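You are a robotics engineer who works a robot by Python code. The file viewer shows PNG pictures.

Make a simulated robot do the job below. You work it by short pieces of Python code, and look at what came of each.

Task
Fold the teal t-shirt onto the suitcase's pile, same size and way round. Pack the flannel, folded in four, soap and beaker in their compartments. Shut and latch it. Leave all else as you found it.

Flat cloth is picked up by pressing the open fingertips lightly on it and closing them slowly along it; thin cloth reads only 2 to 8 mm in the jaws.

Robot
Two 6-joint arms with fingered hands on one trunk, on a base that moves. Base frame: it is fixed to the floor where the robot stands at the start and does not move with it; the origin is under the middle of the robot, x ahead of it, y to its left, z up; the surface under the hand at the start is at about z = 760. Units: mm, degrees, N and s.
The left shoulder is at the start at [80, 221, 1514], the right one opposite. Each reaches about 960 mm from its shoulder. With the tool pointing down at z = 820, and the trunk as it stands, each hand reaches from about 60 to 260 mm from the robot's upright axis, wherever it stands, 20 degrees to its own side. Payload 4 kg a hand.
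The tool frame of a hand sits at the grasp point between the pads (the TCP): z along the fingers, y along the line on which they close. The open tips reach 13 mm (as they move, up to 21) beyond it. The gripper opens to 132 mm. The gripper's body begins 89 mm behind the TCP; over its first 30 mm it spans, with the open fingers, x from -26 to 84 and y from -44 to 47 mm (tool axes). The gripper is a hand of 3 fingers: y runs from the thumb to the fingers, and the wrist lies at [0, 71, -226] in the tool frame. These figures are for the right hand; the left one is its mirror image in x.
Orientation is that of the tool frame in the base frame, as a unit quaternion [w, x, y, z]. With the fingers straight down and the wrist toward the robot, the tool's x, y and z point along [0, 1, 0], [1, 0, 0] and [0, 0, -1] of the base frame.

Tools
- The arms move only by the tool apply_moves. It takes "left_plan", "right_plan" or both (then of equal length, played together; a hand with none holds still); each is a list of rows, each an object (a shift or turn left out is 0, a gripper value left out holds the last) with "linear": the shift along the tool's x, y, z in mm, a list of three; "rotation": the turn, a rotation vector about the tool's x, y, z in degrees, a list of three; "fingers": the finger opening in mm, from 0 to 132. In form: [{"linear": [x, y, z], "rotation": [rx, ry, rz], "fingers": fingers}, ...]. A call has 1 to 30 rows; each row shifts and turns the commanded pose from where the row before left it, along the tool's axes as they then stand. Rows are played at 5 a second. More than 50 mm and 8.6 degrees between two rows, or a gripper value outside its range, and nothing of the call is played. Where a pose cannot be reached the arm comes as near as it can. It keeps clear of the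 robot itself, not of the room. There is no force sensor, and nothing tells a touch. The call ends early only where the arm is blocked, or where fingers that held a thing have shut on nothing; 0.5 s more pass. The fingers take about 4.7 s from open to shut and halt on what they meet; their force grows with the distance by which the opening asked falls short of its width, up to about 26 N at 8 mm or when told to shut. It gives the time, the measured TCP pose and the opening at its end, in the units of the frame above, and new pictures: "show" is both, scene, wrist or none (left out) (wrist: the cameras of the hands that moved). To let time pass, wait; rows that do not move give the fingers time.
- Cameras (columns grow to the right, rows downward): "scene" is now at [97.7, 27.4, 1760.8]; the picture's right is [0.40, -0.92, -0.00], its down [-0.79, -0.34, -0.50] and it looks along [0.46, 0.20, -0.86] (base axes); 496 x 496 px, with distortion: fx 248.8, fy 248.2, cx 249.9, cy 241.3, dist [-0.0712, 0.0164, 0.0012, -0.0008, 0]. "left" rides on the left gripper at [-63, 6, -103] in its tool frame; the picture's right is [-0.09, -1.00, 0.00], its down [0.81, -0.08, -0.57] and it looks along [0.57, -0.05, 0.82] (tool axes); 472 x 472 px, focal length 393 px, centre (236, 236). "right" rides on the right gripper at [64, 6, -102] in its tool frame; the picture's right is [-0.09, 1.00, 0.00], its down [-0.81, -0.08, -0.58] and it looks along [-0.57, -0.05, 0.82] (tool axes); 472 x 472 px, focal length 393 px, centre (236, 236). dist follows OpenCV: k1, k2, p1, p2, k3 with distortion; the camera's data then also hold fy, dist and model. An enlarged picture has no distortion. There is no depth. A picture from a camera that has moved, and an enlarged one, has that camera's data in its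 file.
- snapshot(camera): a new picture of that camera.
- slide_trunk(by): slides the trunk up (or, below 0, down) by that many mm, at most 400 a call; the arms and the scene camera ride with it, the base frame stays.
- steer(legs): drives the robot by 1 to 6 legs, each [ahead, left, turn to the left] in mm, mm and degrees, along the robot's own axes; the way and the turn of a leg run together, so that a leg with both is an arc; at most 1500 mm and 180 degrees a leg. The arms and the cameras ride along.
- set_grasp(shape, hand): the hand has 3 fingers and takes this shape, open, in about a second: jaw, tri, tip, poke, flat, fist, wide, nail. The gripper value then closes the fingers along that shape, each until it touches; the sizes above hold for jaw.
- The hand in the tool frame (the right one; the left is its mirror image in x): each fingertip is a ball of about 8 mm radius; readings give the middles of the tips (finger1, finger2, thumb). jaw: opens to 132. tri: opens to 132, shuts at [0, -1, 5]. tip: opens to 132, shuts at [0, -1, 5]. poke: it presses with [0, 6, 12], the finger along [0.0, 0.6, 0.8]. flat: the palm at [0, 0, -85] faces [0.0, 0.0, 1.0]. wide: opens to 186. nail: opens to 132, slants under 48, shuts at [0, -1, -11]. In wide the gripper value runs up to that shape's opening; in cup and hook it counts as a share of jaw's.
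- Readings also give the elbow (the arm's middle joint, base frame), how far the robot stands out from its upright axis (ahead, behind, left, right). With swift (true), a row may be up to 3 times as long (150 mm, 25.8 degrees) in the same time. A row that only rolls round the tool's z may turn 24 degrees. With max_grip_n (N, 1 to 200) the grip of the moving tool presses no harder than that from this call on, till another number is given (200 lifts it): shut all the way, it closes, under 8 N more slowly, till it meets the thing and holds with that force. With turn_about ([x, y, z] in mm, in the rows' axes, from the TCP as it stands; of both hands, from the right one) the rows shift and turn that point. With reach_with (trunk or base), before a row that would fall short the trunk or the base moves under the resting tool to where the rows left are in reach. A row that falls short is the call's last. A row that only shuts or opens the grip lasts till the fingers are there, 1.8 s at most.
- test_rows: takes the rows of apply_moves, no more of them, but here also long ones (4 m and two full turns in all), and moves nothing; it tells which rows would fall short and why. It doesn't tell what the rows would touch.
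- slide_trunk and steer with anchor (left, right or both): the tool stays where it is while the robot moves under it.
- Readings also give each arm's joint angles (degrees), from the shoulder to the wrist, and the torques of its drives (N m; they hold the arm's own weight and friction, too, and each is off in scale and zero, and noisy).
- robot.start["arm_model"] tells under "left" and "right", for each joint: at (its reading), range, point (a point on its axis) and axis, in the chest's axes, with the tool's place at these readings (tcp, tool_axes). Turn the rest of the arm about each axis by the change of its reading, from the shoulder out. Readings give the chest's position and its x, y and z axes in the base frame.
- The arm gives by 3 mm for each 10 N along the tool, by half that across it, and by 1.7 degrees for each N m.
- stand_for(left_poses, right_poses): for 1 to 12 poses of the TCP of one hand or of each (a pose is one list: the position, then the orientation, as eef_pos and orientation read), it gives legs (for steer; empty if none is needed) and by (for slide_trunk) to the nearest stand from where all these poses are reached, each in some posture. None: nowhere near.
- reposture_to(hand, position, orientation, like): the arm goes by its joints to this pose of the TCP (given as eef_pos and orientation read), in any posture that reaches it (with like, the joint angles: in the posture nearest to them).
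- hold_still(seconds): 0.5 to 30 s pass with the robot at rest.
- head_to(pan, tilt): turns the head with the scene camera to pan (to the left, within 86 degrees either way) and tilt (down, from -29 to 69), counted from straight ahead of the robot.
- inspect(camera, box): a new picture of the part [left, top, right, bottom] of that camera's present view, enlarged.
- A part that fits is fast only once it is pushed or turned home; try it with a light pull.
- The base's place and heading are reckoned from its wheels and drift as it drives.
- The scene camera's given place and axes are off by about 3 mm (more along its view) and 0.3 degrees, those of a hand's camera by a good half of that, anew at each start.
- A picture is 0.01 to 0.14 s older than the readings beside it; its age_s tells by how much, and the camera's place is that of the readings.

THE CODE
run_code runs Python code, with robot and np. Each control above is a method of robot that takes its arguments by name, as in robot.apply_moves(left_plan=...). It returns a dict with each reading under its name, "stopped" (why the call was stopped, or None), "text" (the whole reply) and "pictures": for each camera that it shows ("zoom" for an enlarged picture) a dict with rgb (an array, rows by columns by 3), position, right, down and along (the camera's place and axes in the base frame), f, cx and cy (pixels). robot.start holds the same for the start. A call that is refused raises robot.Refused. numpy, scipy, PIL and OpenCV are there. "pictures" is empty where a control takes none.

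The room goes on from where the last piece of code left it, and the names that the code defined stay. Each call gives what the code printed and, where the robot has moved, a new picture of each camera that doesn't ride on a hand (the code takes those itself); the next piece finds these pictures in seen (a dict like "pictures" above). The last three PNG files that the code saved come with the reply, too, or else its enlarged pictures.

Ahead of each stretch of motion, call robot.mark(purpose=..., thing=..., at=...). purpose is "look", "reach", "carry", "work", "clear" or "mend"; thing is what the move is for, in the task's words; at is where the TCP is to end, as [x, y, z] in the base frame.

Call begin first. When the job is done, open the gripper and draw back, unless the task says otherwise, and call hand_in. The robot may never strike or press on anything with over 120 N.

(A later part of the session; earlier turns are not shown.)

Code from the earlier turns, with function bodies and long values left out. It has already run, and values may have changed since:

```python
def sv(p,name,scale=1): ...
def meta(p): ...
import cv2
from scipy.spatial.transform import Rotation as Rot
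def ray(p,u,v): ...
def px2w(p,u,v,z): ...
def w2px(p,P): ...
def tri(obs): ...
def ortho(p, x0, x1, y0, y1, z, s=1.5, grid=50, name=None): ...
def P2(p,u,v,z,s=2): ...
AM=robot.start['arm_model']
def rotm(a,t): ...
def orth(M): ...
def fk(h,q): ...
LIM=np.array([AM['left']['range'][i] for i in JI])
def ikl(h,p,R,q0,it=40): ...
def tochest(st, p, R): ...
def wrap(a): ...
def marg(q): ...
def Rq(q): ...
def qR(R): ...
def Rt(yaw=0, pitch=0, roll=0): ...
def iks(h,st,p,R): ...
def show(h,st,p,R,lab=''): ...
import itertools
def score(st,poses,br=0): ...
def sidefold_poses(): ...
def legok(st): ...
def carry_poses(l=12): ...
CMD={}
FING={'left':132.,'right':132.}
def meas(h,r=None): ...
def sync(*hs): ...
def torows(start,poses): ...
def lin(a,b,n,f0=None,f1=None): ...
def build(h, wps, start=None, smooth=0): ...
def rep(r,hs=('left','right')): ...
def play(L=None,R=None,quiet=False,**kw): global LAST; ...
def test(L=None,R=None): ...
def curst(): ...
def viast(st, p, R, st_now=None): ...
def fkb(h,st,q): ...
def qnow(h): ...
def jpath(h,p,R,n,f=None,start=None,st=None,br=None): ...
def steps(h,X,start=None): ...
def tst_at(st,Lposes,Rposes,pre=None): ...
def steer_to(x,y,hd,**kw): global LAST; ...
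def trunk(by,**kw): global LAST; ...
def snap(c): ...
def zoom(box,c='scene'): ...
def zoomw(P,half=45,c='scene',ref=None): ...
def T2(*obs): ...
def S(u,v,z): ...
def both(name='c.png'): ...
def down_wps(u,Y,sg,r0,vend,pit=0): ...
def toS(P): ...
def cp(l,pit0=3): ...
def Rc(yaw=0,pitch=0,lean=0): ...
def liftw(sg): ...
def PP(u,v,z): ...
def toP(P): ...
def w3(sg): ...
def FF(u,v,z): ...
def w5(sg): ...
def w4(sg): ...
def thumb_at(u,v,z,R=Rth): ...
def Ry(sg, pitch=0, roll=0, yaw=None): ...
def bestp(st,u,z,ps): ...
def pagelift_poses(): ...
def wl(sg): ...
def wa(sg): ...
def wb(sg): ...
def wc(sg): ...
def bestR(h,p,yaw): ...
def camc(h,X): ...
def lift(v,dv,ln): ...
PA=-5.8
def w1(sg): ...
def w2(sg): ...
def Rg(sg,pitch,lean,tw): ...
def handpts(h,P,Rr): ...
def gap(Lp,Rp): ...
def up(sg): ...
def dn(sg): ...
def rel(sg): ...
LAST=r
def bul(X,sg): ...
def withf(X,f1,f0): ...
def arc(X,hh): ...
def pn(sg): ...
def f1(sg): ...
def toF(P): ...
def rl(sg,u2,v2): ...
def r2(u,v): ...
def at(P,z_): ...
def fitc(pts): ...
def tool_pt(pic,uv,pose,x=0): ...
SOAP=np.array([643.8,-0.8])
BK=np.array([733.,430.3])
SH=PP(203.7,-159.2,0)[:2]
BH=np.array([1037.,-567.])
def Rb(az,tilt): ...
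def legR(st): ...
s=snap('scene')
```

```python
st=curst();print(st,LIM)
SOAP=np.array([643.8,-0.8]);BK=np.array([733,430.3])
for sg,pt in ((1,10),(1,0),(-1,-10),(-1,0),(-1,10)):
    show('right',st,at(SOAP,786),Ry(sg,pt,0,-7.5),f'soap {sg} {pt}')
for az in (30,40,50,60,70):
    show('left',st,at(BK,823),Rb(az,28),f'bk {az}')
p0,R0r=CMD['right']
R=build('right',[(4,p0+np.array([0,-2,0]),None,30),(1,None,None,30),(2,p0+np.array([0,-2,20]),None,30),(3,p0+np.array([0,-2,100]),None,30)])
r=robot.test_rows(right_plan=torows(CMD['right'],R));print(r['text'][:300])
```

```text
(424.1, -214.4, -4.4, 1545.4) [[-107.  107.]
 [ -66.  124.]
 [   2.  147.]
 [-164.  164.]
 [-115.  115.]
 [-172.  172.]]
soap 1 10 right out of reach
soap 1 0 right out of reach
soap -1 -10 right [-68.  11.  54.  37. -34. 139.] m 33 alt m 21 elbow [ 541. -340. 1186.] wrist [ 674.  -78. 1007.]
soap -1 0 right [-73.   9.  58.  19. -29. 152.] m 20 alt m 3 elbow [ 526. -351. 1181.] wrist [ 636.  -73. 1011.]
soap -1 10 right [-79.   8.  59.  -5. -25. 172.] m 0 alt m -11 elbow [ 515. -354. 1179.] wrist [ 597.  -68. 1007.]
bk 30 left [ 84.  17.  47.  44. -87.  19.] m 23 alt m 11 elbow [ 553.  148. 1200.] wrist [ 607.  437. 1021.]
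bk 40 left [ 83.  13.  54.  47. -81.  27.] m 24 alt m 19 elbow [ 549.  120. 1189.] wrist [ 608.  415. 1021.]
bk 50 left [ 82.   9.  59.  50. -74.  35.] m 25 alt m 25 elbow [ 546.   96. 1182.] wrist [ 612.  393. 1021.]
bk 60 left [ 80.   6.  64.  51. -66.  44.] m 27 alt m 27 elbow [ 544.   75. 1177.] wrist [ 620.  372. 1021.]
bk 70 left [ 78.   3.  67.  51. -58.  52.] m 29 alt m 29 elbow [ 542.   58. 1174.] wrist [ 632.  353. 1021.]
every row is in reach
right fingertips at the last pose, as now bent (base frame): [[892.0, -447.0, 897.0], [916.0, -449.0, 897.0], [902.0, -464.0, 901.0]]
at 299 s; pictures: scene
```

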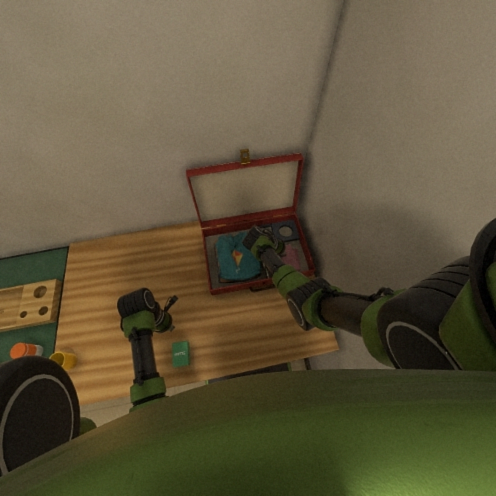

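```python
RBK=Rb(50,28)
GB=at(BK,823)
preB=GB-75*RBK[:,2]
L=jpath('left',preB,RBK,14,f=92)
L=arc(L,10)
print(steps('left',L),[np.round(x[0]) for x in L][::2])
p0,R0r=CMD['right']
R=build('right',[(4,p0+np.array([0,-2,0]),None,30),(2,None,None,30),(3,p0+np.array([0,-2,22]),None,30),(5,p0+np.array([0,-2,105]),None,30)])
r=robot.test_rows(left_plan=torows(CMD['left'],L),right_plan=torows(CMD['right'],R));print(r['text'][:400])
if 'every row is in reach' in r['text']:
    robot.mark(purpose='clear',thing='flannel',at=[float(v) for v in R[-1][0]])
    play(L,R)
    a,b=both('c.png');s=snap('scene')
    z=zoomw(PP(100,-200,790),50,ref=s);sv(z,'z.png',2)
```

```text
(np.float64(41.5), np.float64(7.8)) [array([781.,  36., 897.]), array([800.,  74., 893.]), array([812., 122., 890.]), array([815., 179., 888.]), array([805., 241., 887.]), array([780., 307., 887.]), array([738., 372., 888.])]
every row is in reach
left fingertips at the last pose, as now bent (base frame): [[702.0, 428.0, 890.0], [688.0, 411.0, 879.0], [729.0, 390.0, 885.0]]
right fingertips at the last pose, as now bent (base frame): [[892.0, -447.0, 902.0], [916.0, -449.0, 902.0], [902.0, -464.0, 906.0]]
t 302.7 stopped None base [424.1, -214.4, -4.4] chest [425.3, -212.3, 1549.4]
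  left [710.4 403.9 889. ] err [ 0.   0.6 -0.2] [ 0.   0.2 -0. ] w 91.6 tips [[-11.9, 52.5, 6.1], [11.5, 52.5, 4.9], [0.2, -54.3, 4.8]] q [84.4, 0.3, 0.0, 81.6, 47.7, -84.9, 44.1] tq [1.02, 6.84, -0.66, 7.34, 0.7, -0.18, -0.14]
  right [ 903.  -456.1  905.5] err [0.9 1.2 1.5] [-0.   0.1  0.2] w 29.3 tips [[12.1, 22.7, 6.1], [-11.6, 22.9, 5.4], [-0.1, -24.7, 3.9]] q [-13.5, 7.4, 0.0, 79.7, -42.0, -96.9, -76.7] tq [-0.39, 11.83, -0.35, 9.83, -0.58, 0.0, 0.16]
at 303 s; pictures: scene, c.png, z.png
```

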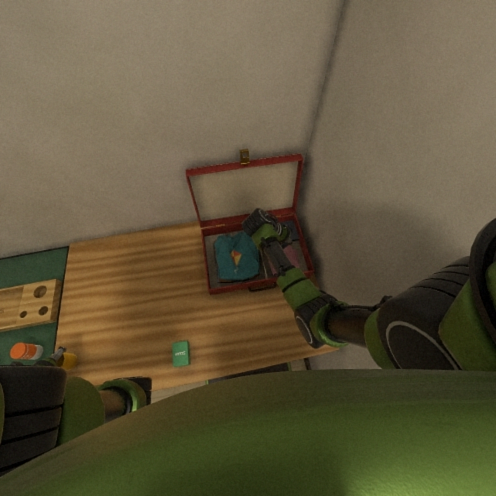

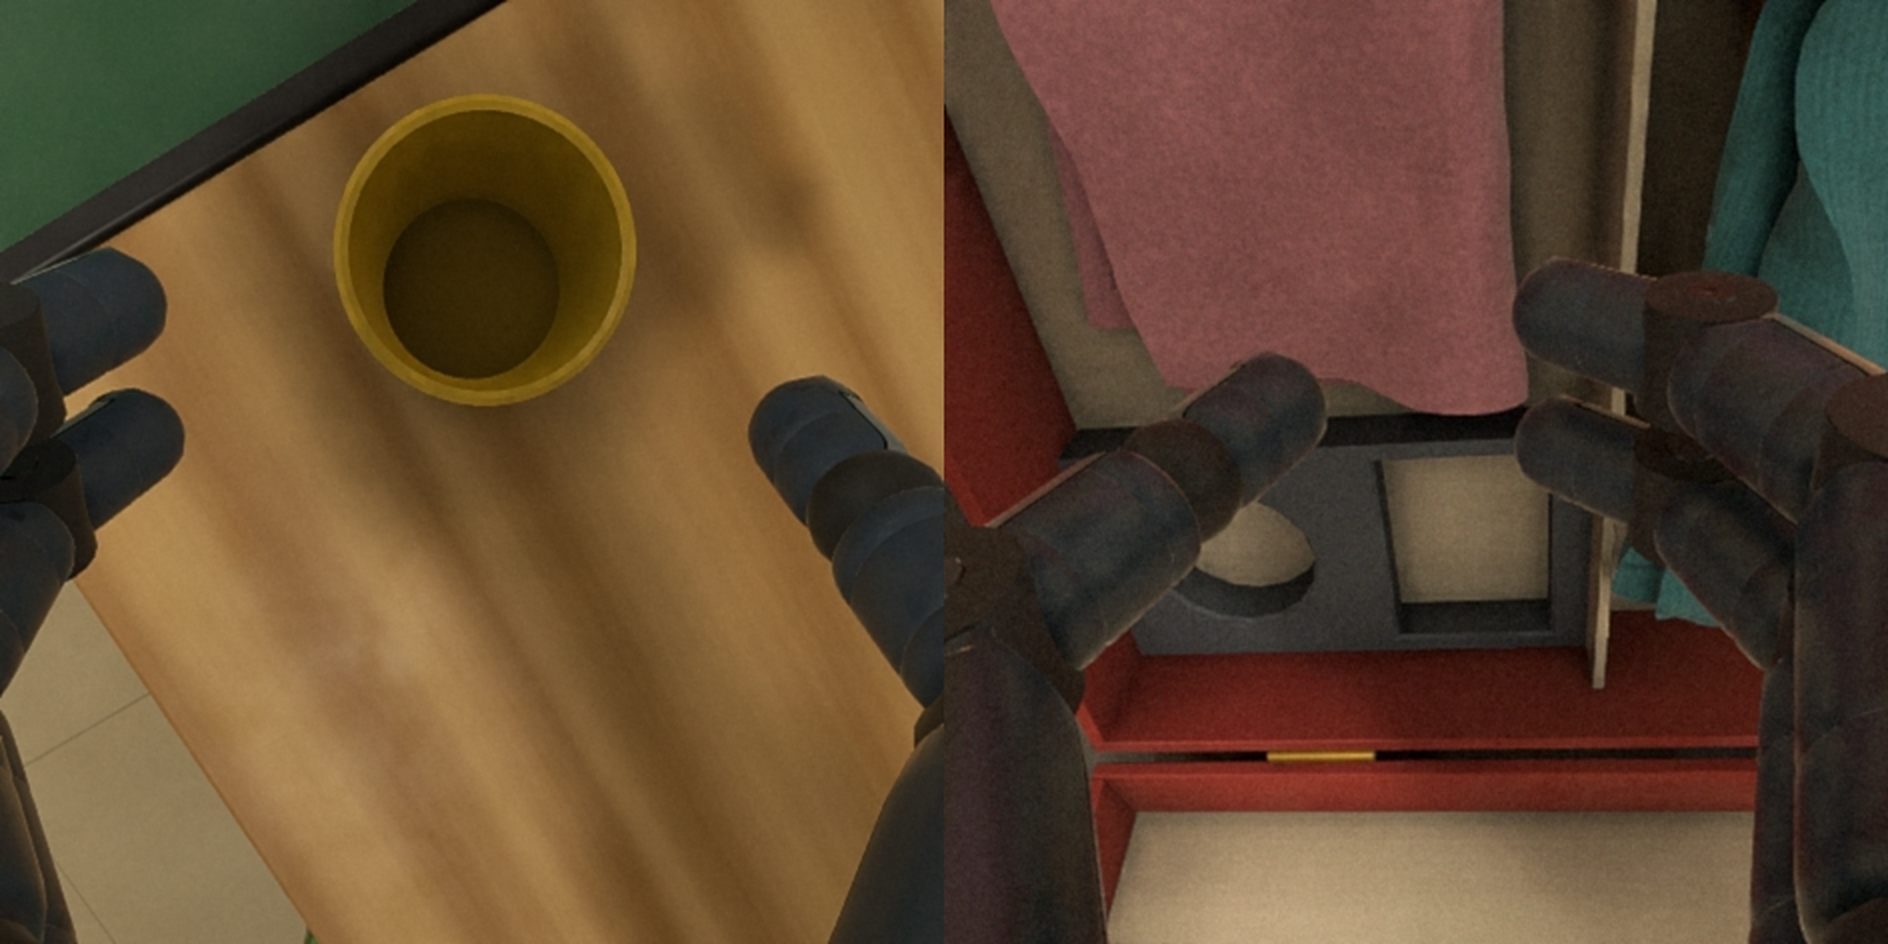

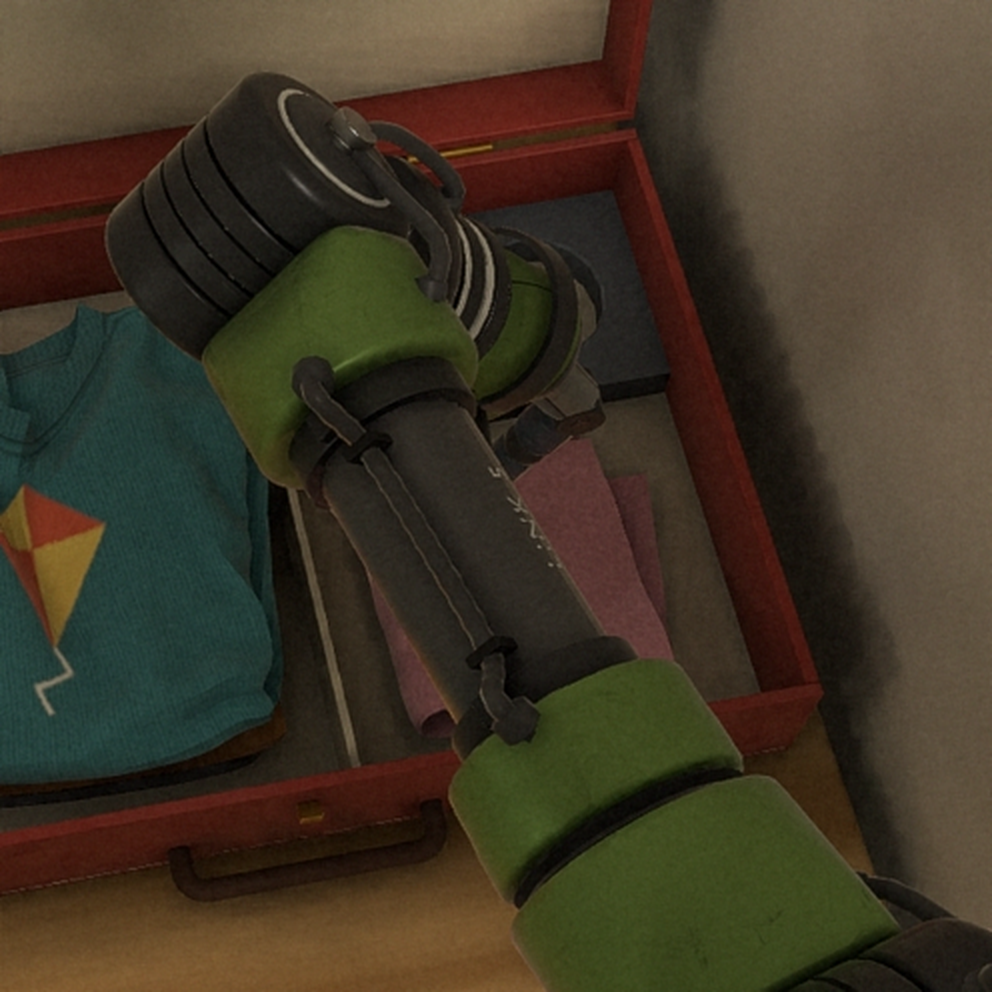

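```python
bkA=a;holeR0=b
def yellow_outline(p):
    im=p['rgb'].astype(float);hsv=cv2.cvtColor(p['rgb'],cv2.COLOR_RGB2HSV)
    return hsv
hsv=cv2.cvtColor(a['rgb'],cv2.COLOR_RGB2HSV)
m=((hsv[...,1]>200)&(hsv[...,0]>15)&(hsv[...,0]<30)).astype(np.uint8)
m=cv2.morphologyEx(m,cv2.MORPH_CLOSE,np.ones((3,3),np.uint8))
cs,_=cv2.findContours(m,cv2.RETR_EXTERNAL,cv2.CHAIN_APPROX_NONE);c=max(cs,key=cv2.contourArea)[:,0]
print(len(c),c.min(0),c.max(0))
for zz in (832,835,838):
    print(zz,fitc([px2w(a,u,v,zz) for u,v in c]))
print(fitc([P2(a,u,v,763) for u,v in [(385,288),(471,199),(559,285),(472,377)]]))
# soap hole from right camera
for nm,uv in dict(FL=(1549-944,454),FR=(1374-944,461),BR=(1396-944,634),BL=(1551-944,630)).items():
    P=P2(b,*uv,781.5);print(nm,np.round(P,1),toP(P))
RS=Ry(-1,-10,0,-7.5);GS=at(SOAP,787.5)
preS=GS-70*RS[:,2]
R=jpath('right',preS,RS,26,f=84)
print(steps('right',R),[np.round(x[0]) for x in R][::2])
R2=R+build('right',[(4,GS,RS,84)],start=(preS,RS))
r=robot.test_rows(right_plan=torows(CMD['right'],R2));print(r['text'][:800])
```

```text
584 [169  48] [318 203]
832 (array([735.1, 428.6]), np.float64(64.6), np.float64(2.5))
835 (array([734.7, 428.3]), np.float64(63.6), np.float64(2.4))
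838 (array([734.3, 428.1]), np.float64(62.5), np.float64(2.4))
(array([734.8, 427.9]), np.float64(53.6), np.float64(0.0))
FL [1000.  -435.5  781.5] [ 155.4 -124.4]
FR [ 993.6 -496.1  781.5] [ 155.1 -185.4]
BR [1081.9 -506.8  781.5] [ 244.1 -187. ]
BL [1088.  -442.9  781.5] [ 243.7 -122.9]
(np.float64(37.6), np.float64(9.5)) [array([ 920., -433.,  899.]), array([ 950., -383.,  896.]), array([ 972., -335.,  898.]), array([ 985., -292.,  904.]), array([ 989., -254.,  909.]), array([ 983., -221.,  912.]), array([ 968., -193.,  910.]), array([ 944., -167.,  902.]), array([ 910., -141.,  890.]), array([ 867., -115.,  876.]), array([814., -85., 863.]), array([754., -53., 854.]), array([689., -20., 853.])]
every row is in reach
right fingertips at the last pose, as now bent (base frame): [[651.0, -25.0, 781.0], [628.0, -22.0, 786.0], [646.0, 23.0, 785.0]]
at 303 s; pictures: scene
```

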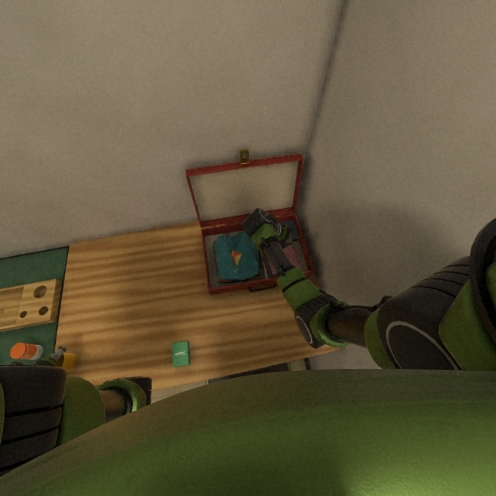

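```python
BK=np.array([734.7,428.3])
print([round(np.degrees(np.arctan2(x[1][1,1],x[1][0,1]))) for x in R][::2])
def twistpath(P0,R0_,P1,R1_,n,dirn,f0=None,f1=None,ease=True):
    # split into yaw about vertical + tilt; dirn=+1 ccw
    def split(Rm):
        z=Rm[:,2];ax=np.cross([0,0,-1.],z);s_=np.linalg.norm(ax);ang=np.arctan2(s_,-z[2])
        tv=ax/s_*ang if s_>1e-9 else np.zeros(3)
        Rv=Rot.from_rotvec(-tv).as_matrix()@Rm
        return tv,np.degrees(np.arctan2(Rv[1,1],Rv[0,1]))
    t0,y0=split(R0_);t1,y1=split(R1_)
    dy=(y1-y0)%360 if dirn>0 else -((y0-y1)%360)
    out=[]
    for k in range(1,n+1):
        t=k/n
        out.append((P0*(1-t)+P1*t,Rot.from_rotvec(t0*(1-t)+t1*t).as_matrix()@Rc(y0+dy*t,0,0),None if f1 is None else f0+(f1-f0)*t))
    return out
def chk(h,X,st=None):
    st=st or curst();o=[]
    for p,Rr,_ in X:
        q=iks(h,st,p,Rr);o.append(round(marg(q[0])) if q else -99)
    return o
for d in (1,-1):
    X=arc(twistpath(*CMD['right'],preS,RS,23,d,30,84),28)
    print(d,steps('right',X),chk('right',X))
    print([np.round(x[0]) for x in X][::3])
```

```text
[81, 74, 66, 57, 44, 25, -1, -26, -44, -58, -69, -80, -92]
1 (np.float64(23.2), np.float64(7.8)) [20, 22, 24, 26, 28, 31, 33, 36, 38, 41, 44, 44, 39, 33, 27, 21, 14, 7, -2, -6, 4, 13, 23]
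[array([ 891., -437.,  906.]), array([ 859., -378.,  910.]), array([ 827., -319.,  912.]), array([ 795., -259.,  911.]), array([ 763., -200.,  905.]), array([ 731., -141.,  894.]), array([699., -81., 879.]), array([667., -22., 862.])]
-1 (np.float64(23.2), np.float64(7.9)) [11, 4, -1, -6, -11, -14, -16, -17, -16, -14, -11, -6, -1, 5, 11, 18, 25, 33, 40, 48, 47, 36, 23]
[array([ 891., -437.,  906.]), array([ 859., -378.,  910.]), array([ 827., -319.,  912.]), array([ 795., -259.,  911.]), array([ 763., -200.,  905.]), array([ 731., -141.,  894.]), array([699., -81., 879.]), array([667., -22., 862.])]
at 303 s; pictures: none, as the robot has not moved
```

```python
def leanpath(X,ang,axis=(0,-1,0)):
    n=len(X);return [(p_,rotm(list(axis),np.radians(ang*np.sin(np.pi*(i+1)/n)))@R_,f_) for i,(p_,R_,f_) in enumerate(X)]
def bow(X,d):
    n=len(X);return [(p_+np.array(d,float)*np.sin(np.pi*(i+1)/n),R_,f_) for i,(p_,R_,f_) in enumerate(X)]
for ang,bx in ((20,40),(28,50),(28,80),(35,60)):
    X=bow(leanpath(twistpath(*CMD['right'],preS,RS,24,-1,30,84),ang),(bx,0,25))
    print(ang,bx,steps('right',X),chk('right',X))
X=bow(leanpath(twistpath(*CMD['right'],preS,RS,24,-1,30,84),28),(70,0,25))
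print(steps('right',X),[np.round(x[0]) for x in X][::2])
print([round(min(p_[2]-r_ for p_,r_ in handpts('right',*x[:2]))) for x in X])
r=robot.test_rows(right_plan=torows(CMD['right'],X));print(r['text'][:800])
```

```text
20 40 (np.float64(25.0), np.float64(8.2)) [13, 8, 4, 1, -1, -3, -4, -4, -3, -1, 2, 5, 9, 14, 19, 24, 30, 36, 42, 48, 50, 46, 35, 23]
28 50 (np.float64(25.9), np.float64(8.7)) [13, 10, 7, 4, 2, 1, 1, 2, 4, 6, 9, 12, 16, 20, 25, 30, 35, 40, 45, 50, 49, 46, 35, 23]
28 80 (np.float64(28.6), np.float64(8.7)) [14, 10, 7, 5, 3, 2, 2, 3, 4, 6, 9, 12, 16, 20, 24, 29, 34, 39, 44, 49, 50, 47, 35, 23]
35 60 (np.float64(26.7), np.float64(9.2)) [14, 11, 8, 7, 6, 6, 6, 8, 10, 12, 15, 19, 22, 26, 30, 35, 39, 44, 48, 50, 48, 45, 35, 23]
(np.float64(27.6), np.float64(8.7)) [array([ 901., -438.,  905.]), array([ 898., -400.,  908.]), array([ 893., -363.,  909.]), array([ 886., -325.,  910.]), array([ 874., -287.,  909.]), array([ 859., -249.,  907.]), array([ 838., -211.,  903.]), array([ 813., -173.,  897.]), array([ 783., -135.,  890.]), array([750., -97., 882.]), array([713., -59., 872.]), array([675., -21., 862.])]
[892, 893, 894, 895, 896, 897, 898, 897, 897, 895, 894, 892, 890, 888, 885, 882, 878, 873, 869, 864, 859, 854, 848, 842]
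every row is in reach
right fingertips at the last pose, as now bent (base frame): [[664.0, -26.0, 850.0], [640.0, -23.0, 855.0], [658.0, 22.0, 854.0]]
at 303 s; pictures: scene
```

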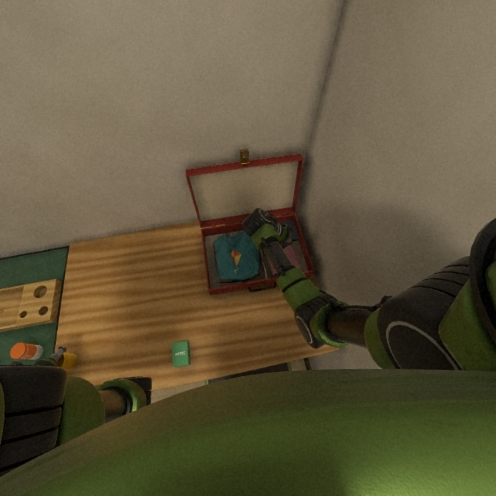

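```python
n=29
J=jpath('right',preS,RS,n,f=84);p0=CMD['right'][0]
R=[]
for i,(p_,R_,f_) in enumerate(J):
    t=(i+1)/n;ps=p0*(1-t)+preS*t
    q=0.5*p_+0.5*ps;q[2]=ps[2]+26*np.sin(np.pi*t)
    R.append((q,R_,f_))
print(steps('right',R),chk('right',R))
print([(int(x[0][0]),int(x[0][1]),round(min(p_[2]-r_ for p_,r_ in handpts('right',*x[:2])))) for x in R][::2])
GB=at(BK,821)-5*RBK[:,2]
L=build('left',[(9,GB-8*RBK[:,2],RBK,86),(3,GB,RBK,82),(12,None,None,58),(5,None,None,45)])
r=robot.test_rows(left_plan=torows(CMD['left'],L),right_plan=torows(CMD['right'],R));print(r['text'][:800])
if 'every row is in reach' in r['text'] and steps('right',R)[1]<8.6 and min(chk('right',R))>8:
    robot.mark(purpose='reach',thing='soap and beaker',at=[float(v) for v in GS])
    play(L,R,max_grip_n=12)
    a,b=both('c.png')
```

```text
(np.float64(25.1), np.float64(8.5)) [18, 19, 20, 22, 23, 25, 27, 29, 30, 32, 34, 36, 38, 40, 42, 44, 45, 47, 49, 49, 48, 46, 45, 44, 43, 41, 34, 28, 23]
[(905, -438, 892), (911, -400, 893), (913, -363, 896), (911, -327, 897), (906, -293, 896), (898, -261, 894), (885, -232, 888), (869, -204, 885), (849, -177, 884), (825, -150, 881), (797, -122, 876), (765, -93, 869), (731, -64, 861), (694, -33, 853), (655, -2, 842)]
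every row is in reach
left fingertips at the last pose, as now bent (base frame): [[702.0, 471.0, 825.0], [688.0, 455.0, 815.0], [777.0, 393.0, 821.0]]
right fingertips at the last pose, as now bent (base frame): [[664.0, -26.0, 850.0], [640.0, -23.0, 855.0], [658.0, 22.0, 854.0]]
t 309.2 stopped None base [424.1, -214.4, -4.4] chest [424.8, -211.0, 1549.4]
  left [733.7 427.4 824.7] err [ 0.5  0.9 -0.7] [ 0.   0.2 -0. ] w 54.9 tips [[-12.0, 35.1, 4.9], [11.5, 36.9, 5.2], [-0.3, -35.9, 4.0]] q [81.7, 8.9, 0.0, 59.9, 49.8, -74.2, 35.8] tq [0.8, 9.67, -0.85, 6.52, 0.74, -0.22, -0.26]
  right [656.   -1.4 858.3] err [0.1 1.  1.9] [0.1 0.2 0.4] w 83.8 tips [[12.6, 49.7, 6.4], [-12.3, 49.1, 5.1], [-1.2, -51.1, 3.7]] q [-65.6, 7.2, 0.0, 72.1, 29.8, -47.1, 147.6] tq [0.15, 11.33, -0.3, 10.88, 0.78, 0.44, 0.14]
at 309 s; pictures: scene, c.png
```

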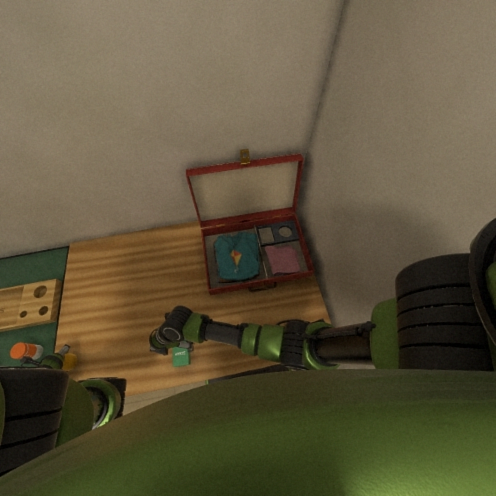

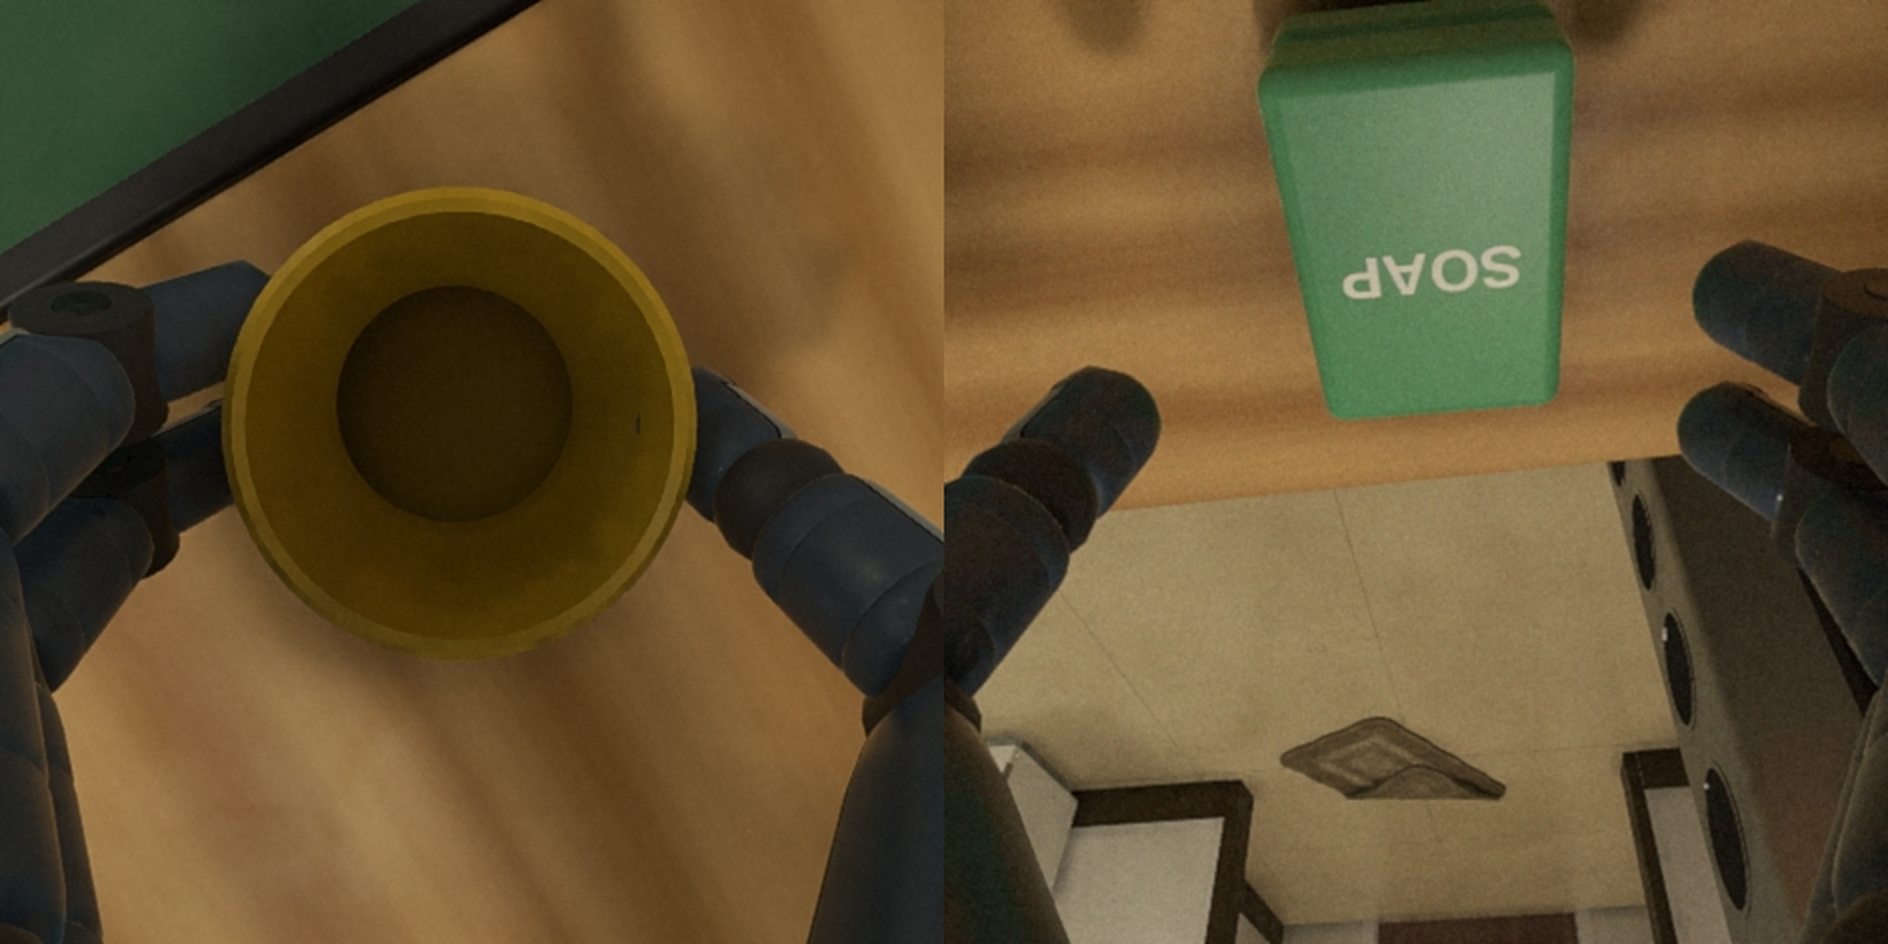

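```python
bkB=a;soapA=b;s=snap('scene');sceneH0=s
zH0=zoomw(PP(200,-205,781),22,ref=s);zF0=zoomw(PP(100,-200,790),45,ref=s)
sv(zF0,'z.png',1.5)
for zz in (783,786,789):
    Pts=[P2(b,u-944,v,zz) for u,v in [(1259,85),(1324,400),(1573,60),(1558,390),(1345,420),(1540,404)]]
    e1=Pts[1]-Pts[0];e2=Pts[3]-Pts[2]
    print(zz,np.round(Pts,1)[:,:2].tolist(),np.degrees(np.arctan2(-e1[1],-e1[0])),np.degrees(np.arctan2(-e2[1],-e2[0])))
print('flat top corners',[np.round(P2(b,u-944,v,790),1) for u,v in [(1279,101),(1555,72)]])
print('rag',P2(b,1390-944,765,0))
ortho(b,580,710,-60,60,787,s=7,grid=10,name='o.png')
zz_=zoom([140,0,340,200],'right');sv(zz_,'z2.png',2)
```

```text
783 [[687.5, 21.9], [607.2, 33.5], [678.4, -39.1], [596.2, -28.7], [599.0, 30.0], [592.3, -23.4]] -8.208490060647604 -7.217605229741917
786 [[688.4, 21.2], [609.5, 32.6], [679.4, -38.7], [598.7, -28.5], [601.5, 29.1], [595.0, -23.3]] -8.208490060647605 -7.217605229741908
789 [[689.3, 20.5], [611.9, 31.6], [680.5, -38.3], [601.3, -28.3], [604.0, 28.2], [597.6, -23.2]] -8.2084900606476 -7.217605229741919
flat top corners [array([686. ,  17.5, 790. ]), array([679.5, -34.7, 790. ])]
rag [-1289.7   490.5     0. ]
at 309 s; pictures: z.png, o.png, z2.png
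```

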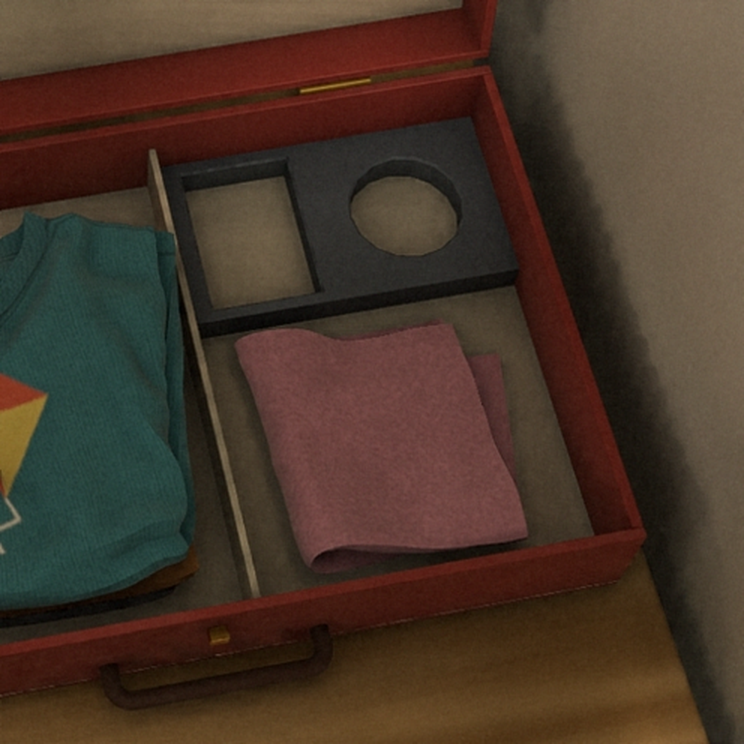

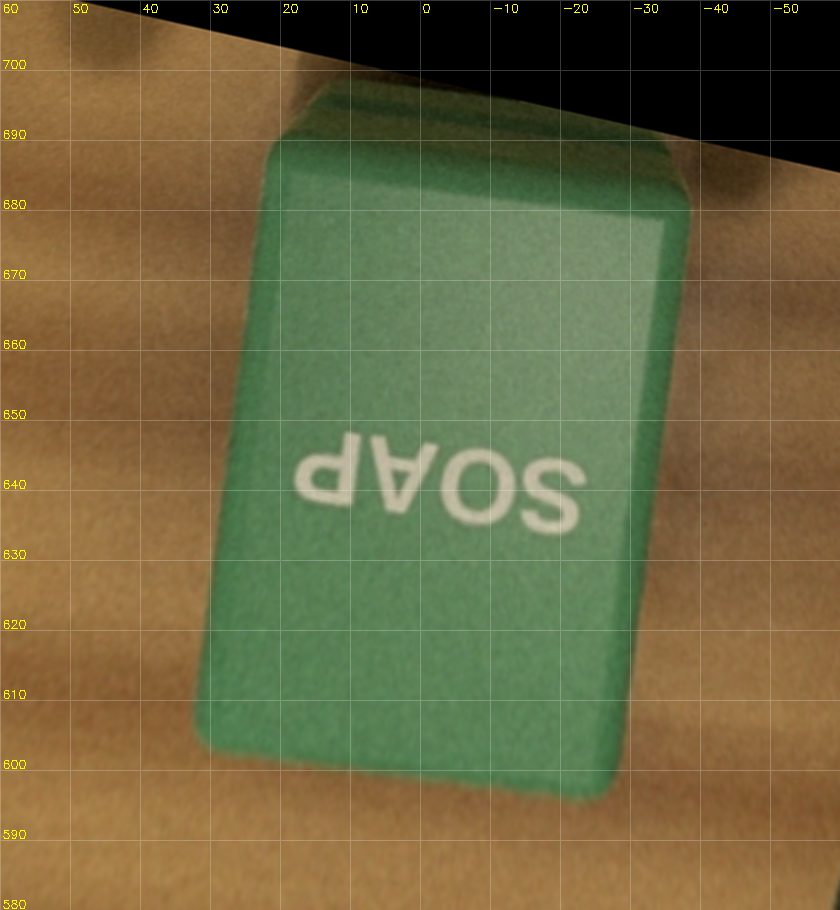

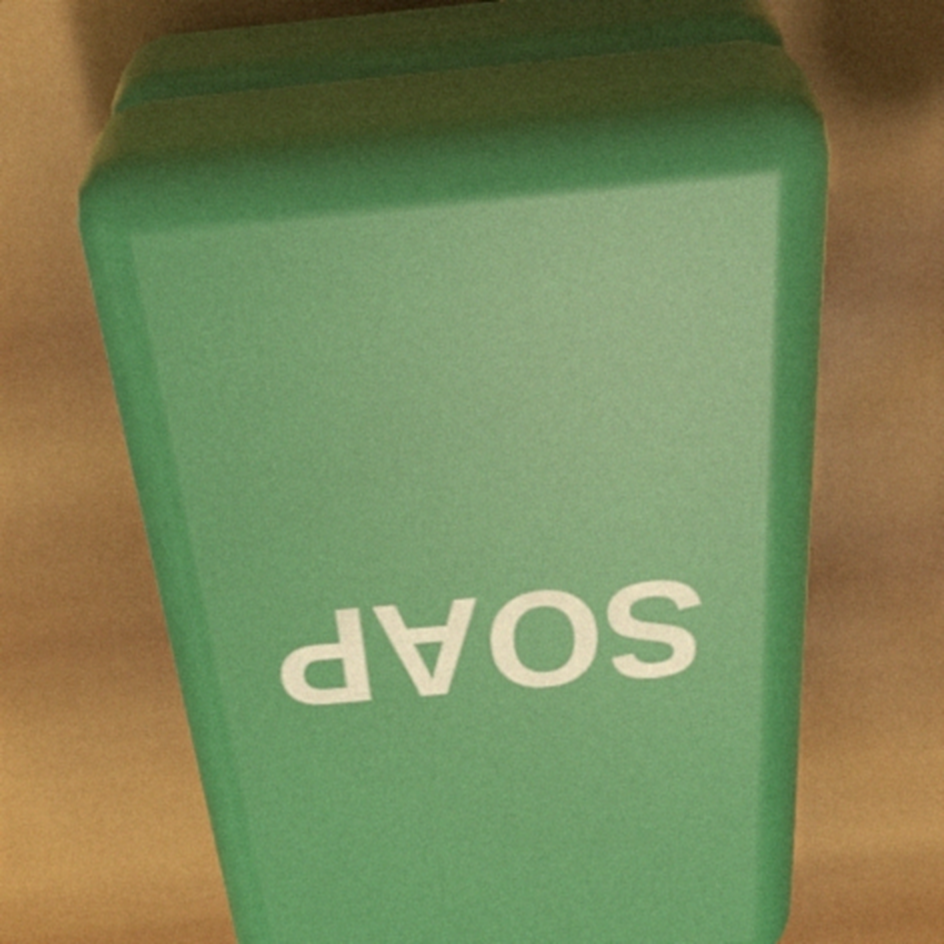

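```python
ST2=(480,-215,-13,1420)
SH=PP(201.5,-157,0)[:2];BH=np.array([1036.,-565.])
RSP=Ry(1,10,6,PA)
for z_ in (800,865):
    show('right',ST2,at(SH,z_),RSP,f'soap {z_}')
for z_ in (828,905):
    show('left',ST2,at(BH,z_),Rb(-35,28),f'bk {z_}')
for az in (-10,0,15):
    show('left',ST2,np.array([830,60,905.]),Rb(az,28),f'park {az}')
vR=viast(ST2,at(SH,868),Ry(1,10,0,PA));vL=viast(ST2,np.array([850,40,905.]),Rb(0,28))
print(np.round(vR[0]),np.round(vL[0]))
show('right',curst(),*vR);show('left',curst(),*vL)
print(legR(ST2),legR(curst()))
# beaker stereo
def rimc(p,z):
    hsv=cv2.cvtColor(p['rgb'],cv2.COLOR_RGB2HSV)
    m=((hsv[...,1]>200)&(hsv[...,0]>15)&(hsv[...,0]<30)).astype(np.uint8)
    m=cv2.morphologyEx(m,cv2.MORPH_CLOSE,np.ones((3,3),np.uint8))
    cs,_=cv2.findContours(m,cv2.RETR_EXTERNAL,cv2.CHAIN_APPROX_NONE);c=max(cs,key=cv2.contourArea)[:,0]
    return fitc([px2w(p,u,v,z) for u,v in c])
for z_ in (832,835,838,841): print(z_,fitc([P2(bkA,u,v,z_) for u,v in [(334,250),(485,94),(636,250),(486,406)]]),fitc([P2(bkB,u,v,z_) for u,v in [(222,422),(460,186),(697,422),(460,660)]]))
for z_ in (760,763,766): print(z_,fitc([P2(bkA,u,v,z_) for u,v in [(385,288),(471,199),(559,285),(472,377)]]),fitc([P2(bkB,u,v,z_) for u,v in [(337,404),(455,286),(573,404),(455,522)]]))
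```

```text
soap 800 right [-16.  19.  69. -35. -86. -75.] m 29 alt m 19 elbow [ 668. -439. 1078.] wrist [1008. -422. 1028.]
soap 865 right [-16.  18.  81. -35. -95. -82.] m 20 alt m 19 elbow [ 665. -439. 1076.] wrist [1008. -422. 1093.]
bk 828 left [-36.  35.  43.  44. -51.  73.] m 41 alt m 28 elbow [ 774. -201. 1135.] wrist [ 990. -445. 1027.]
bk 905 left [-36.  32.  62.  38. -63.  85.] m 52 alt m 22 elbow [ 763. -188. 1121.] wrist [ 990. -446. 1104.]
park -10 left [  65.  -27.  129.   47. -122.   36.] m -7 alt m -7 elbow [ 529. -124. 1069.] wrist [ 738.  147. 1104.]
park 0 left [  65.  -31.  131.   48. -114.   42.] m 1 alt m 1 elbow [ 515. -142. 1078.] wrist [ 725.  130. 1104.]
park 15 left [ 63. -36. 134.  48. -99.  52.] m 13 alt m 13 elbow [ 488. -163. 1096.] wrist [ 710.  100. 1104.]
[1019. -385.  993.] [ 752.   93. 1030.]
 right [-19.  19.  79. -41. -96. -80.] m 19 alt m 19 elbow [ 643. -400. 1203.] wrist [ 976. -316. 1215.]
 left [  57.  -31.  131.   48. -108.   48.] m 7 alt m 7 elbow [ 427. -125. 1204.] wrist [ 637.  146. 1229.]
32.242055279390286 45.489011203075734
832 (array([735.2, 428.4]), np.float64(66.9), np.float64(0.1)) (array([732.6, 428. ]), np.float64(68.7), np.float64(0.0))
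835 (array([734.8, 428.1]), np.float64(65.7), np.float64(0.1)) (array([732.7, 428.2]), np.float64(66.9), np.float64(0.0))
838 (array([734.4, 427.9]), np.float64(64.6), np.float64(0.1)) (array([732.7, 428.5]), np.float64(65.0), np.float64(0.0))
841 (array([734. , 427.6]), np.float64(63.5), np.float64(0.1)) (array([732.8, 428.7]), np.float64(63.2), np.float64(0.0))
760 (array([735.1, 428.1]), np.float64(54.3), np.float64(0.0)) (array([733.5, 428.1]), np.float64(55.5), np.float64(0.0))
763 (array([734.8, 427.9]), np.float64(53.6), np.float64(0.0)) (array([733.5, 428.3]), np.float64(54.6), np.float64(0.0))
766 (array([734.5, 427.7]), np.float64(53.0), np.float64(0.0)) (array([733.5, 428.4]), np.float64(53.7), np.float64(0.0))
at 309 s; pictures: none, as the robot has not moved
```

```python
SOAP=np.array([644.0,-3.0]);RS=Ry(-1,-10,0,-7.7)
GS=at(SOAP,783.5)-5*RS[:,2]+np.array([0,-1.0,-1.7])
R=build('right',[(5,GS-10*RS[:,2],RS,78),(3,GS,RS,76),(7,None,None,54),(3,None,None,40)])
r=robot.test_rows(right_plan=torows(CMD['right'],R));print(r['text'][:500])
if 'every row is in reach' in r['text']:
    robot.mark(purpose='reach',thing='soap',at=[float(v) for v in GS])
    play(R=R,max_grip_n=18)
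    b=snap('right');soapB=b;sv(b,'r.png',2)
for P in ([950,100,905.],[950,200,905.],[1000,0,905.]):
  for az in (0,15):
    vL=viast(ST2,np.array(P),Rb(az,28));show('left',curst(),*vL,lab=f'{P} {az} {np.round(vL[0])}')
```

```text
every row is in reach
right fingertips at the last pose, as now bent (base frame): [[649.0, -55.0, 780.0], [626.0, -51.0, 785.0], [651.0, 47.0, 784.0]]
t 313.3 stopped None base [424.1, -214.4, -4.4] chest [424.9, -210.8, 1549.4]
  right [644.6  -3.6 788. ] err [-0.3  0.5  1.3] [ 0.1  0.1 -0. ] w 54.5 tips [[11.5, 36.0, 5.1], [-11.0, 36.1, 4.8], [1.5, -33.7, 3.2]] q [-67.0, 11.4, 0.0, 53.6, 37.9, -34.3, 137.7] tq [-0.14, 12.42, -0.03, 10.23, 0.7, 0.34, 0.18]
[950, 100, 905.0] 0 [ 842.  167. 1030.] left [  52.  -12.  118.   50. -108.   56.] m 7 alt m 7 elbow [ 497.  -29. 1171.] wrist [ 727.  221. 1229.]
[950, 100, 905.0] 15 [ 842.  167. 1030.] left [ 49. -17. 122.  47. -94.  67.] m 21 alt m 21 elbow [ 474.  -48. 1176.] wrist [ 717.  189. 1229.]
[950, 200, 905.0] 0 [ 827.  266. 1030.] left [  64.   -1.  107.   50. -117.   48.] m -2 alt m -2 elbow [ 540.   27. 1170.] wrist [ 712.  320. 1229.]
[950, 200, 905.0] 15 [ 827.  266. 1030.] left [  63.   -6.  112.   49. -105.   59.] m 10 alt m 10 elbow [ 524.   -0. 1169.] wrist [ 702.  288. 1229.]
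[1000, 0, 905.0] 0 [ 906.   76. 1030.] left [ 30. -13. 118.  46. -92.  70.] m 23 alt m 23 elbow [ 485.  -17. 1171.] wrist [ 791.  130. 1229.]
[1000, 0, 905.0] 15 [ 906.   76. 1030.] left [ 25. -16. 121.  39. -79.  84.] m 26 alt m 23 elbow [ 463.  -22. 1175.] wrist [ 781.   98. 1229.]
at 313 s; pictures: scene, r.png
```

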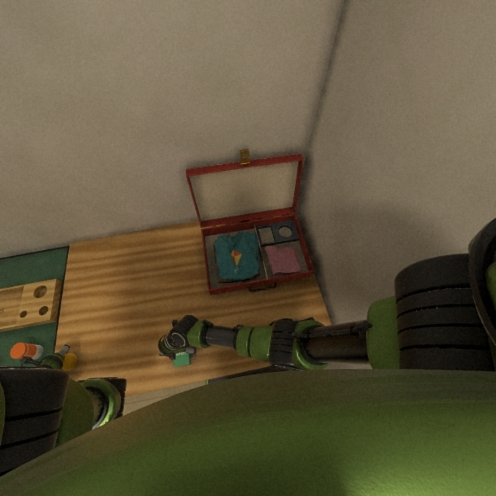

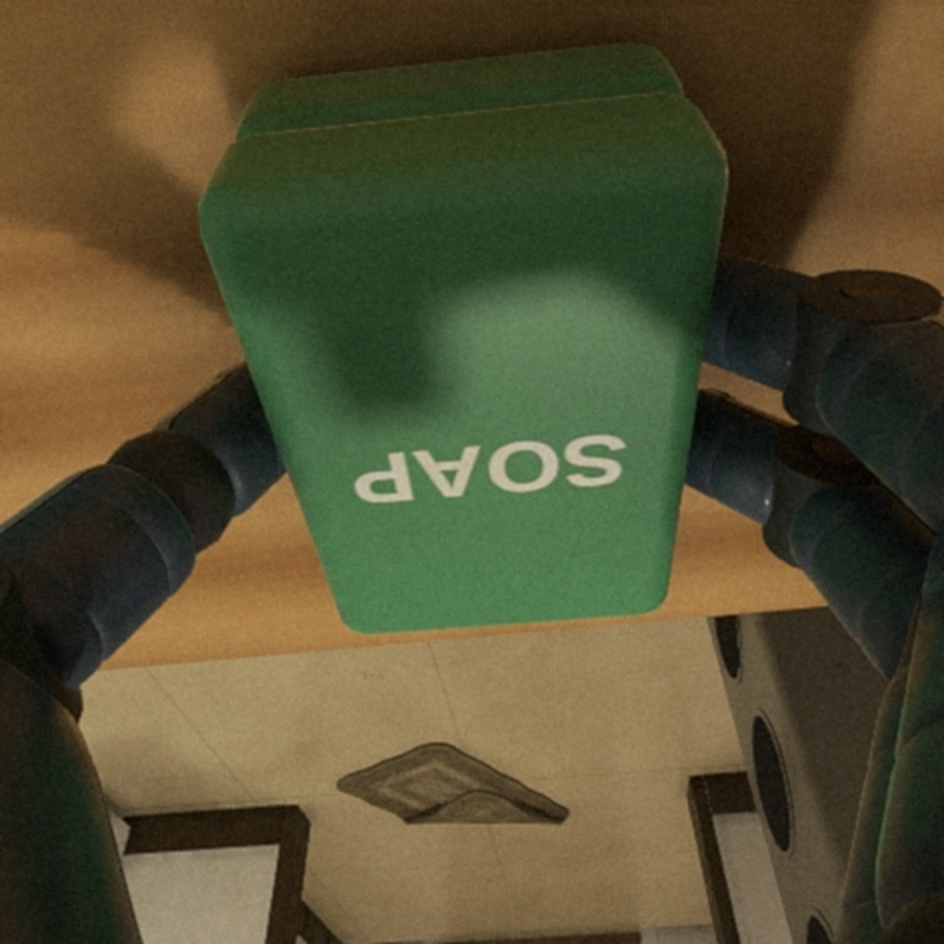

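```python
gripS=meas('right');gripB=meas('left')
vR=viast(ST2,at(SH,866),Ry(1,10,0,PA));vL=viast(ST2,np.array([1000,20,905.]),Rb(10,28))
pR,RR=CMD['right'];pL,RL=CMD['left']
R1=build('right',[(2,pR+[0,0,14],None,None),(2,pR+[4,0,60],None,None)])
n=26+4
a0=R1[-1][:2]
J=jpath('right',vR[0],vR[1],n,start=a0,br=0)
R2=[]
for i,(p_,R_,f_) in enumerate(J):
    t=(i+1)/n;ps=a0[0]*(1-t)+vR[0]*t
    q=0.5*p_+0.5*ps;q[2]=a0[0][2]+(vR[0][2]-a0[0][2])*np.sin(np.pi*t/2)
    R2.append((q,R_,None))
R=R1+R2
L1=build('left',[(2,pL+[0,0,14],None,None),(2,pL+[0,0,55],None,None)])
a1=L1[-1][:2];az1=np.degrees(np.arctan2(vL[1][1,2],vL[1][0,2]))
L2=[]
for k in range(1,n+1):
    t=k/n;te=t*t*(3-2*t)
    q=a1[0]*(1-te)+vL[0]*te;q[2]=a1[0][2]+(vL[0][2]-a1[0][2])*(0.5*t+0.5*np.sin(np.pi*t/2));q[0]+=25*np.sin(np.pi*te)
    L2.append((q,Rb(50+(az1-50)*te,28),None))
L=L1+L2
print(steps('right',R),chk('right',R));print(steps('left',L),chk('left',L))
print([(int(x[0][0]),int(x[0][1]),int(x[0][2])) for x in R][::3])
print(min(gap(l,r_) for l,r_ in zip(L,R)))
r=robot.test_rows(left_plan=torows(CMD['left'],L[:30]),right_plan=torows(CMD['right'],R[:30]));print(r['text'][:600])
r2=robot.test_rows(left_plan=torows(CMD['left'],L[1::2]),right_plan=torows(CMD['right'],R[1::2]));print(r2['text'][:600])
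```

```text
(np.float64(25.2), np.float64(8.6)) [31, 30, 26, 23, 29, 35, 41, 43, 44, 45, 46, 47, 49, 50, 49, 48, 46, 44, 43, 41, 39, 37, 35, 33, 31, 29, 28, 26, 24, 23, 22, 21, 20, 19]
(np.float64(20.5), np.float64(1.6)) [25, 25, 25, 25, 25, 26, 26, 27, 28, 29, 29, 28, 28, 28, 28, 28, 28, 28, 28, 28, 29, 29, 29, 29, 29, 30, 30, 30, 30, 29, 29, 28, 28, 27]
[(644, -4, 793), (648, -4, 846), (712, -37, 869), (773, -69, 891), (829, -99, 912), (877, -129, 931), (917, -159, 949), (951, -193, 963), (978, -232, 975), (998, -277, 984), (1012, -329, 989), (1018, -384, 991)]
(280, 9, 11)
every row is in reach
left fingertips at the last pose, as now bent (base frame): [[900.0, 150.0, 1019.0], [879.0, 144.0, 1008.0], [914.0, 79.0, 1015.0]]
right fingertips at the last pose, as now bent (base frame): [[1006.0, -273.0, 990.0], [1027.0, -279.0, 1001.0], [1006.0, -343.0, 977.0]]
every row is in reach
left fingertips at the last pose, as now bent (base frame): [[905.0, 134.0, 1031.0], [884.0, 129.0, 1020.0], [917.0, 63.0, 1026.0]]
right fingertips at the last pose, as now bent (base frame): [[1007.0, -349.0, 986.0], [1030.0, -348.0, 990.0], [1022.0, -418.0, 990.0]]
at 313 s; pictures: scene
```

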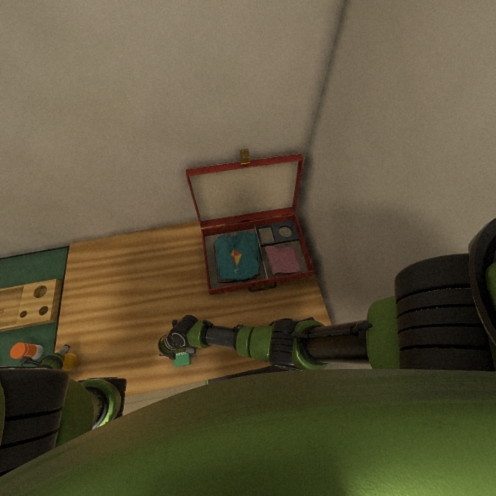

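```python
mx=max(np.linalg.norm(r_['rotation']) for r_ in torows(a0,R2));print(mx)
if mx>8.58:
    # even out the turn steps
    Rs=Rot.from_matrix([a0[1]]+[x[1] for x in R2]);d=np.r_[0,np.cumsum((Rs[:-1].inv()*Rs[1:]).magnitude())]
    from scipy.spatial.transform import Slerp
    Rn=Slerp(d,Rs)(np.minimum(0.7*d[1:]+0.3*np.linspace(0,d[-1],len(d))[1:],d[-1])).as_matrix()
    R2=[(x[0],Rn[i],None) for i,x in enumerate(R2)];print(steps('right',R2,a0),chk('right',R2))
robot.mark(purpose='carry',thing='soap and beaker',at=[float(v) for v in at(SH,800)])
r=play(L1,R1)
if r['stopped'] is None and 50<r['left_grip_width']<60 and 50<r['right_grip_width']<60:
    a,b=both('c0.png')
    r=play(L2,R2)
    a,b=both('c.png')
```

```text
8.561704843651391
t 314.7 stopped None base [424.1, -214.4, -4.4] chest [424.7, -211.0, 1549.4]
  left [733.5 427.  879.5] err [ 0.3  0.5 -0.9] [-0.  0. -0.] w 54.9 tips [[-12.0, 35.1, 4.9], [11.5, 36.9, 5.2], [-0.3, -35.9, 4.0]] q [81.7, 5.0, 0.0, 74.6, 48.1, -81.4, 44.2] tq [0.96, 9.03, -0.58, 7.07, 0.78, -0.12, -0.22]
  right [648.9  -4.1 848.8] err [0.  0.  2.1] [ 0.1  0.1 -0. ] w 54.5 tips [[11.5, 36.0, 5.1], [-11.0, 36.1, 4.8], [1.5, -33.7, 3.2]] q [-66.4, 6.6, 0.0, 71.0, 29.7, -45.2, 148.1] tq [0.09, 12.09, 0.07, 11.02, 0.63, 0.34, 0.22]
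t 321.3 stopped None base [424.1, -214.4, -4.4] chest [426.6, -213.0, 1549.4]
  left [ 904.3   96.3 1029.5] err [ 1.2  0.6 -0.9] [-0.1 -0.  -0. ] w 54.9 tips [[-12.0, 35.1, 4.9], [11.5, 36.9, 5.2], [-0.3, -35.9, 4.0]] q [31.3, -13.7, 0.0, 118.9, 43.7, -85.4, 76.0] tq [1.03, 3.14, -0.67, 8.03, 0.76, 0.21, -0.29]
  right [1019.7 -384.1  992.9] err [0.8 0.8 1.5] [0.1 0.1 0.2] w 54.5 tips [[11.5, 36.0, 5.1], [-11.0, 36.1, 4.8], [-0.3, -34.4, 3.5]] q [-18.8, 19.5, 0.0, 78.2, -41.1, -95.4, -80.0] tq [0.32, 15.61, -0.22, 11.26, -0.77, 0.23, 0.16]
at 321 s; pictures: scene, c0.png, c.png
```

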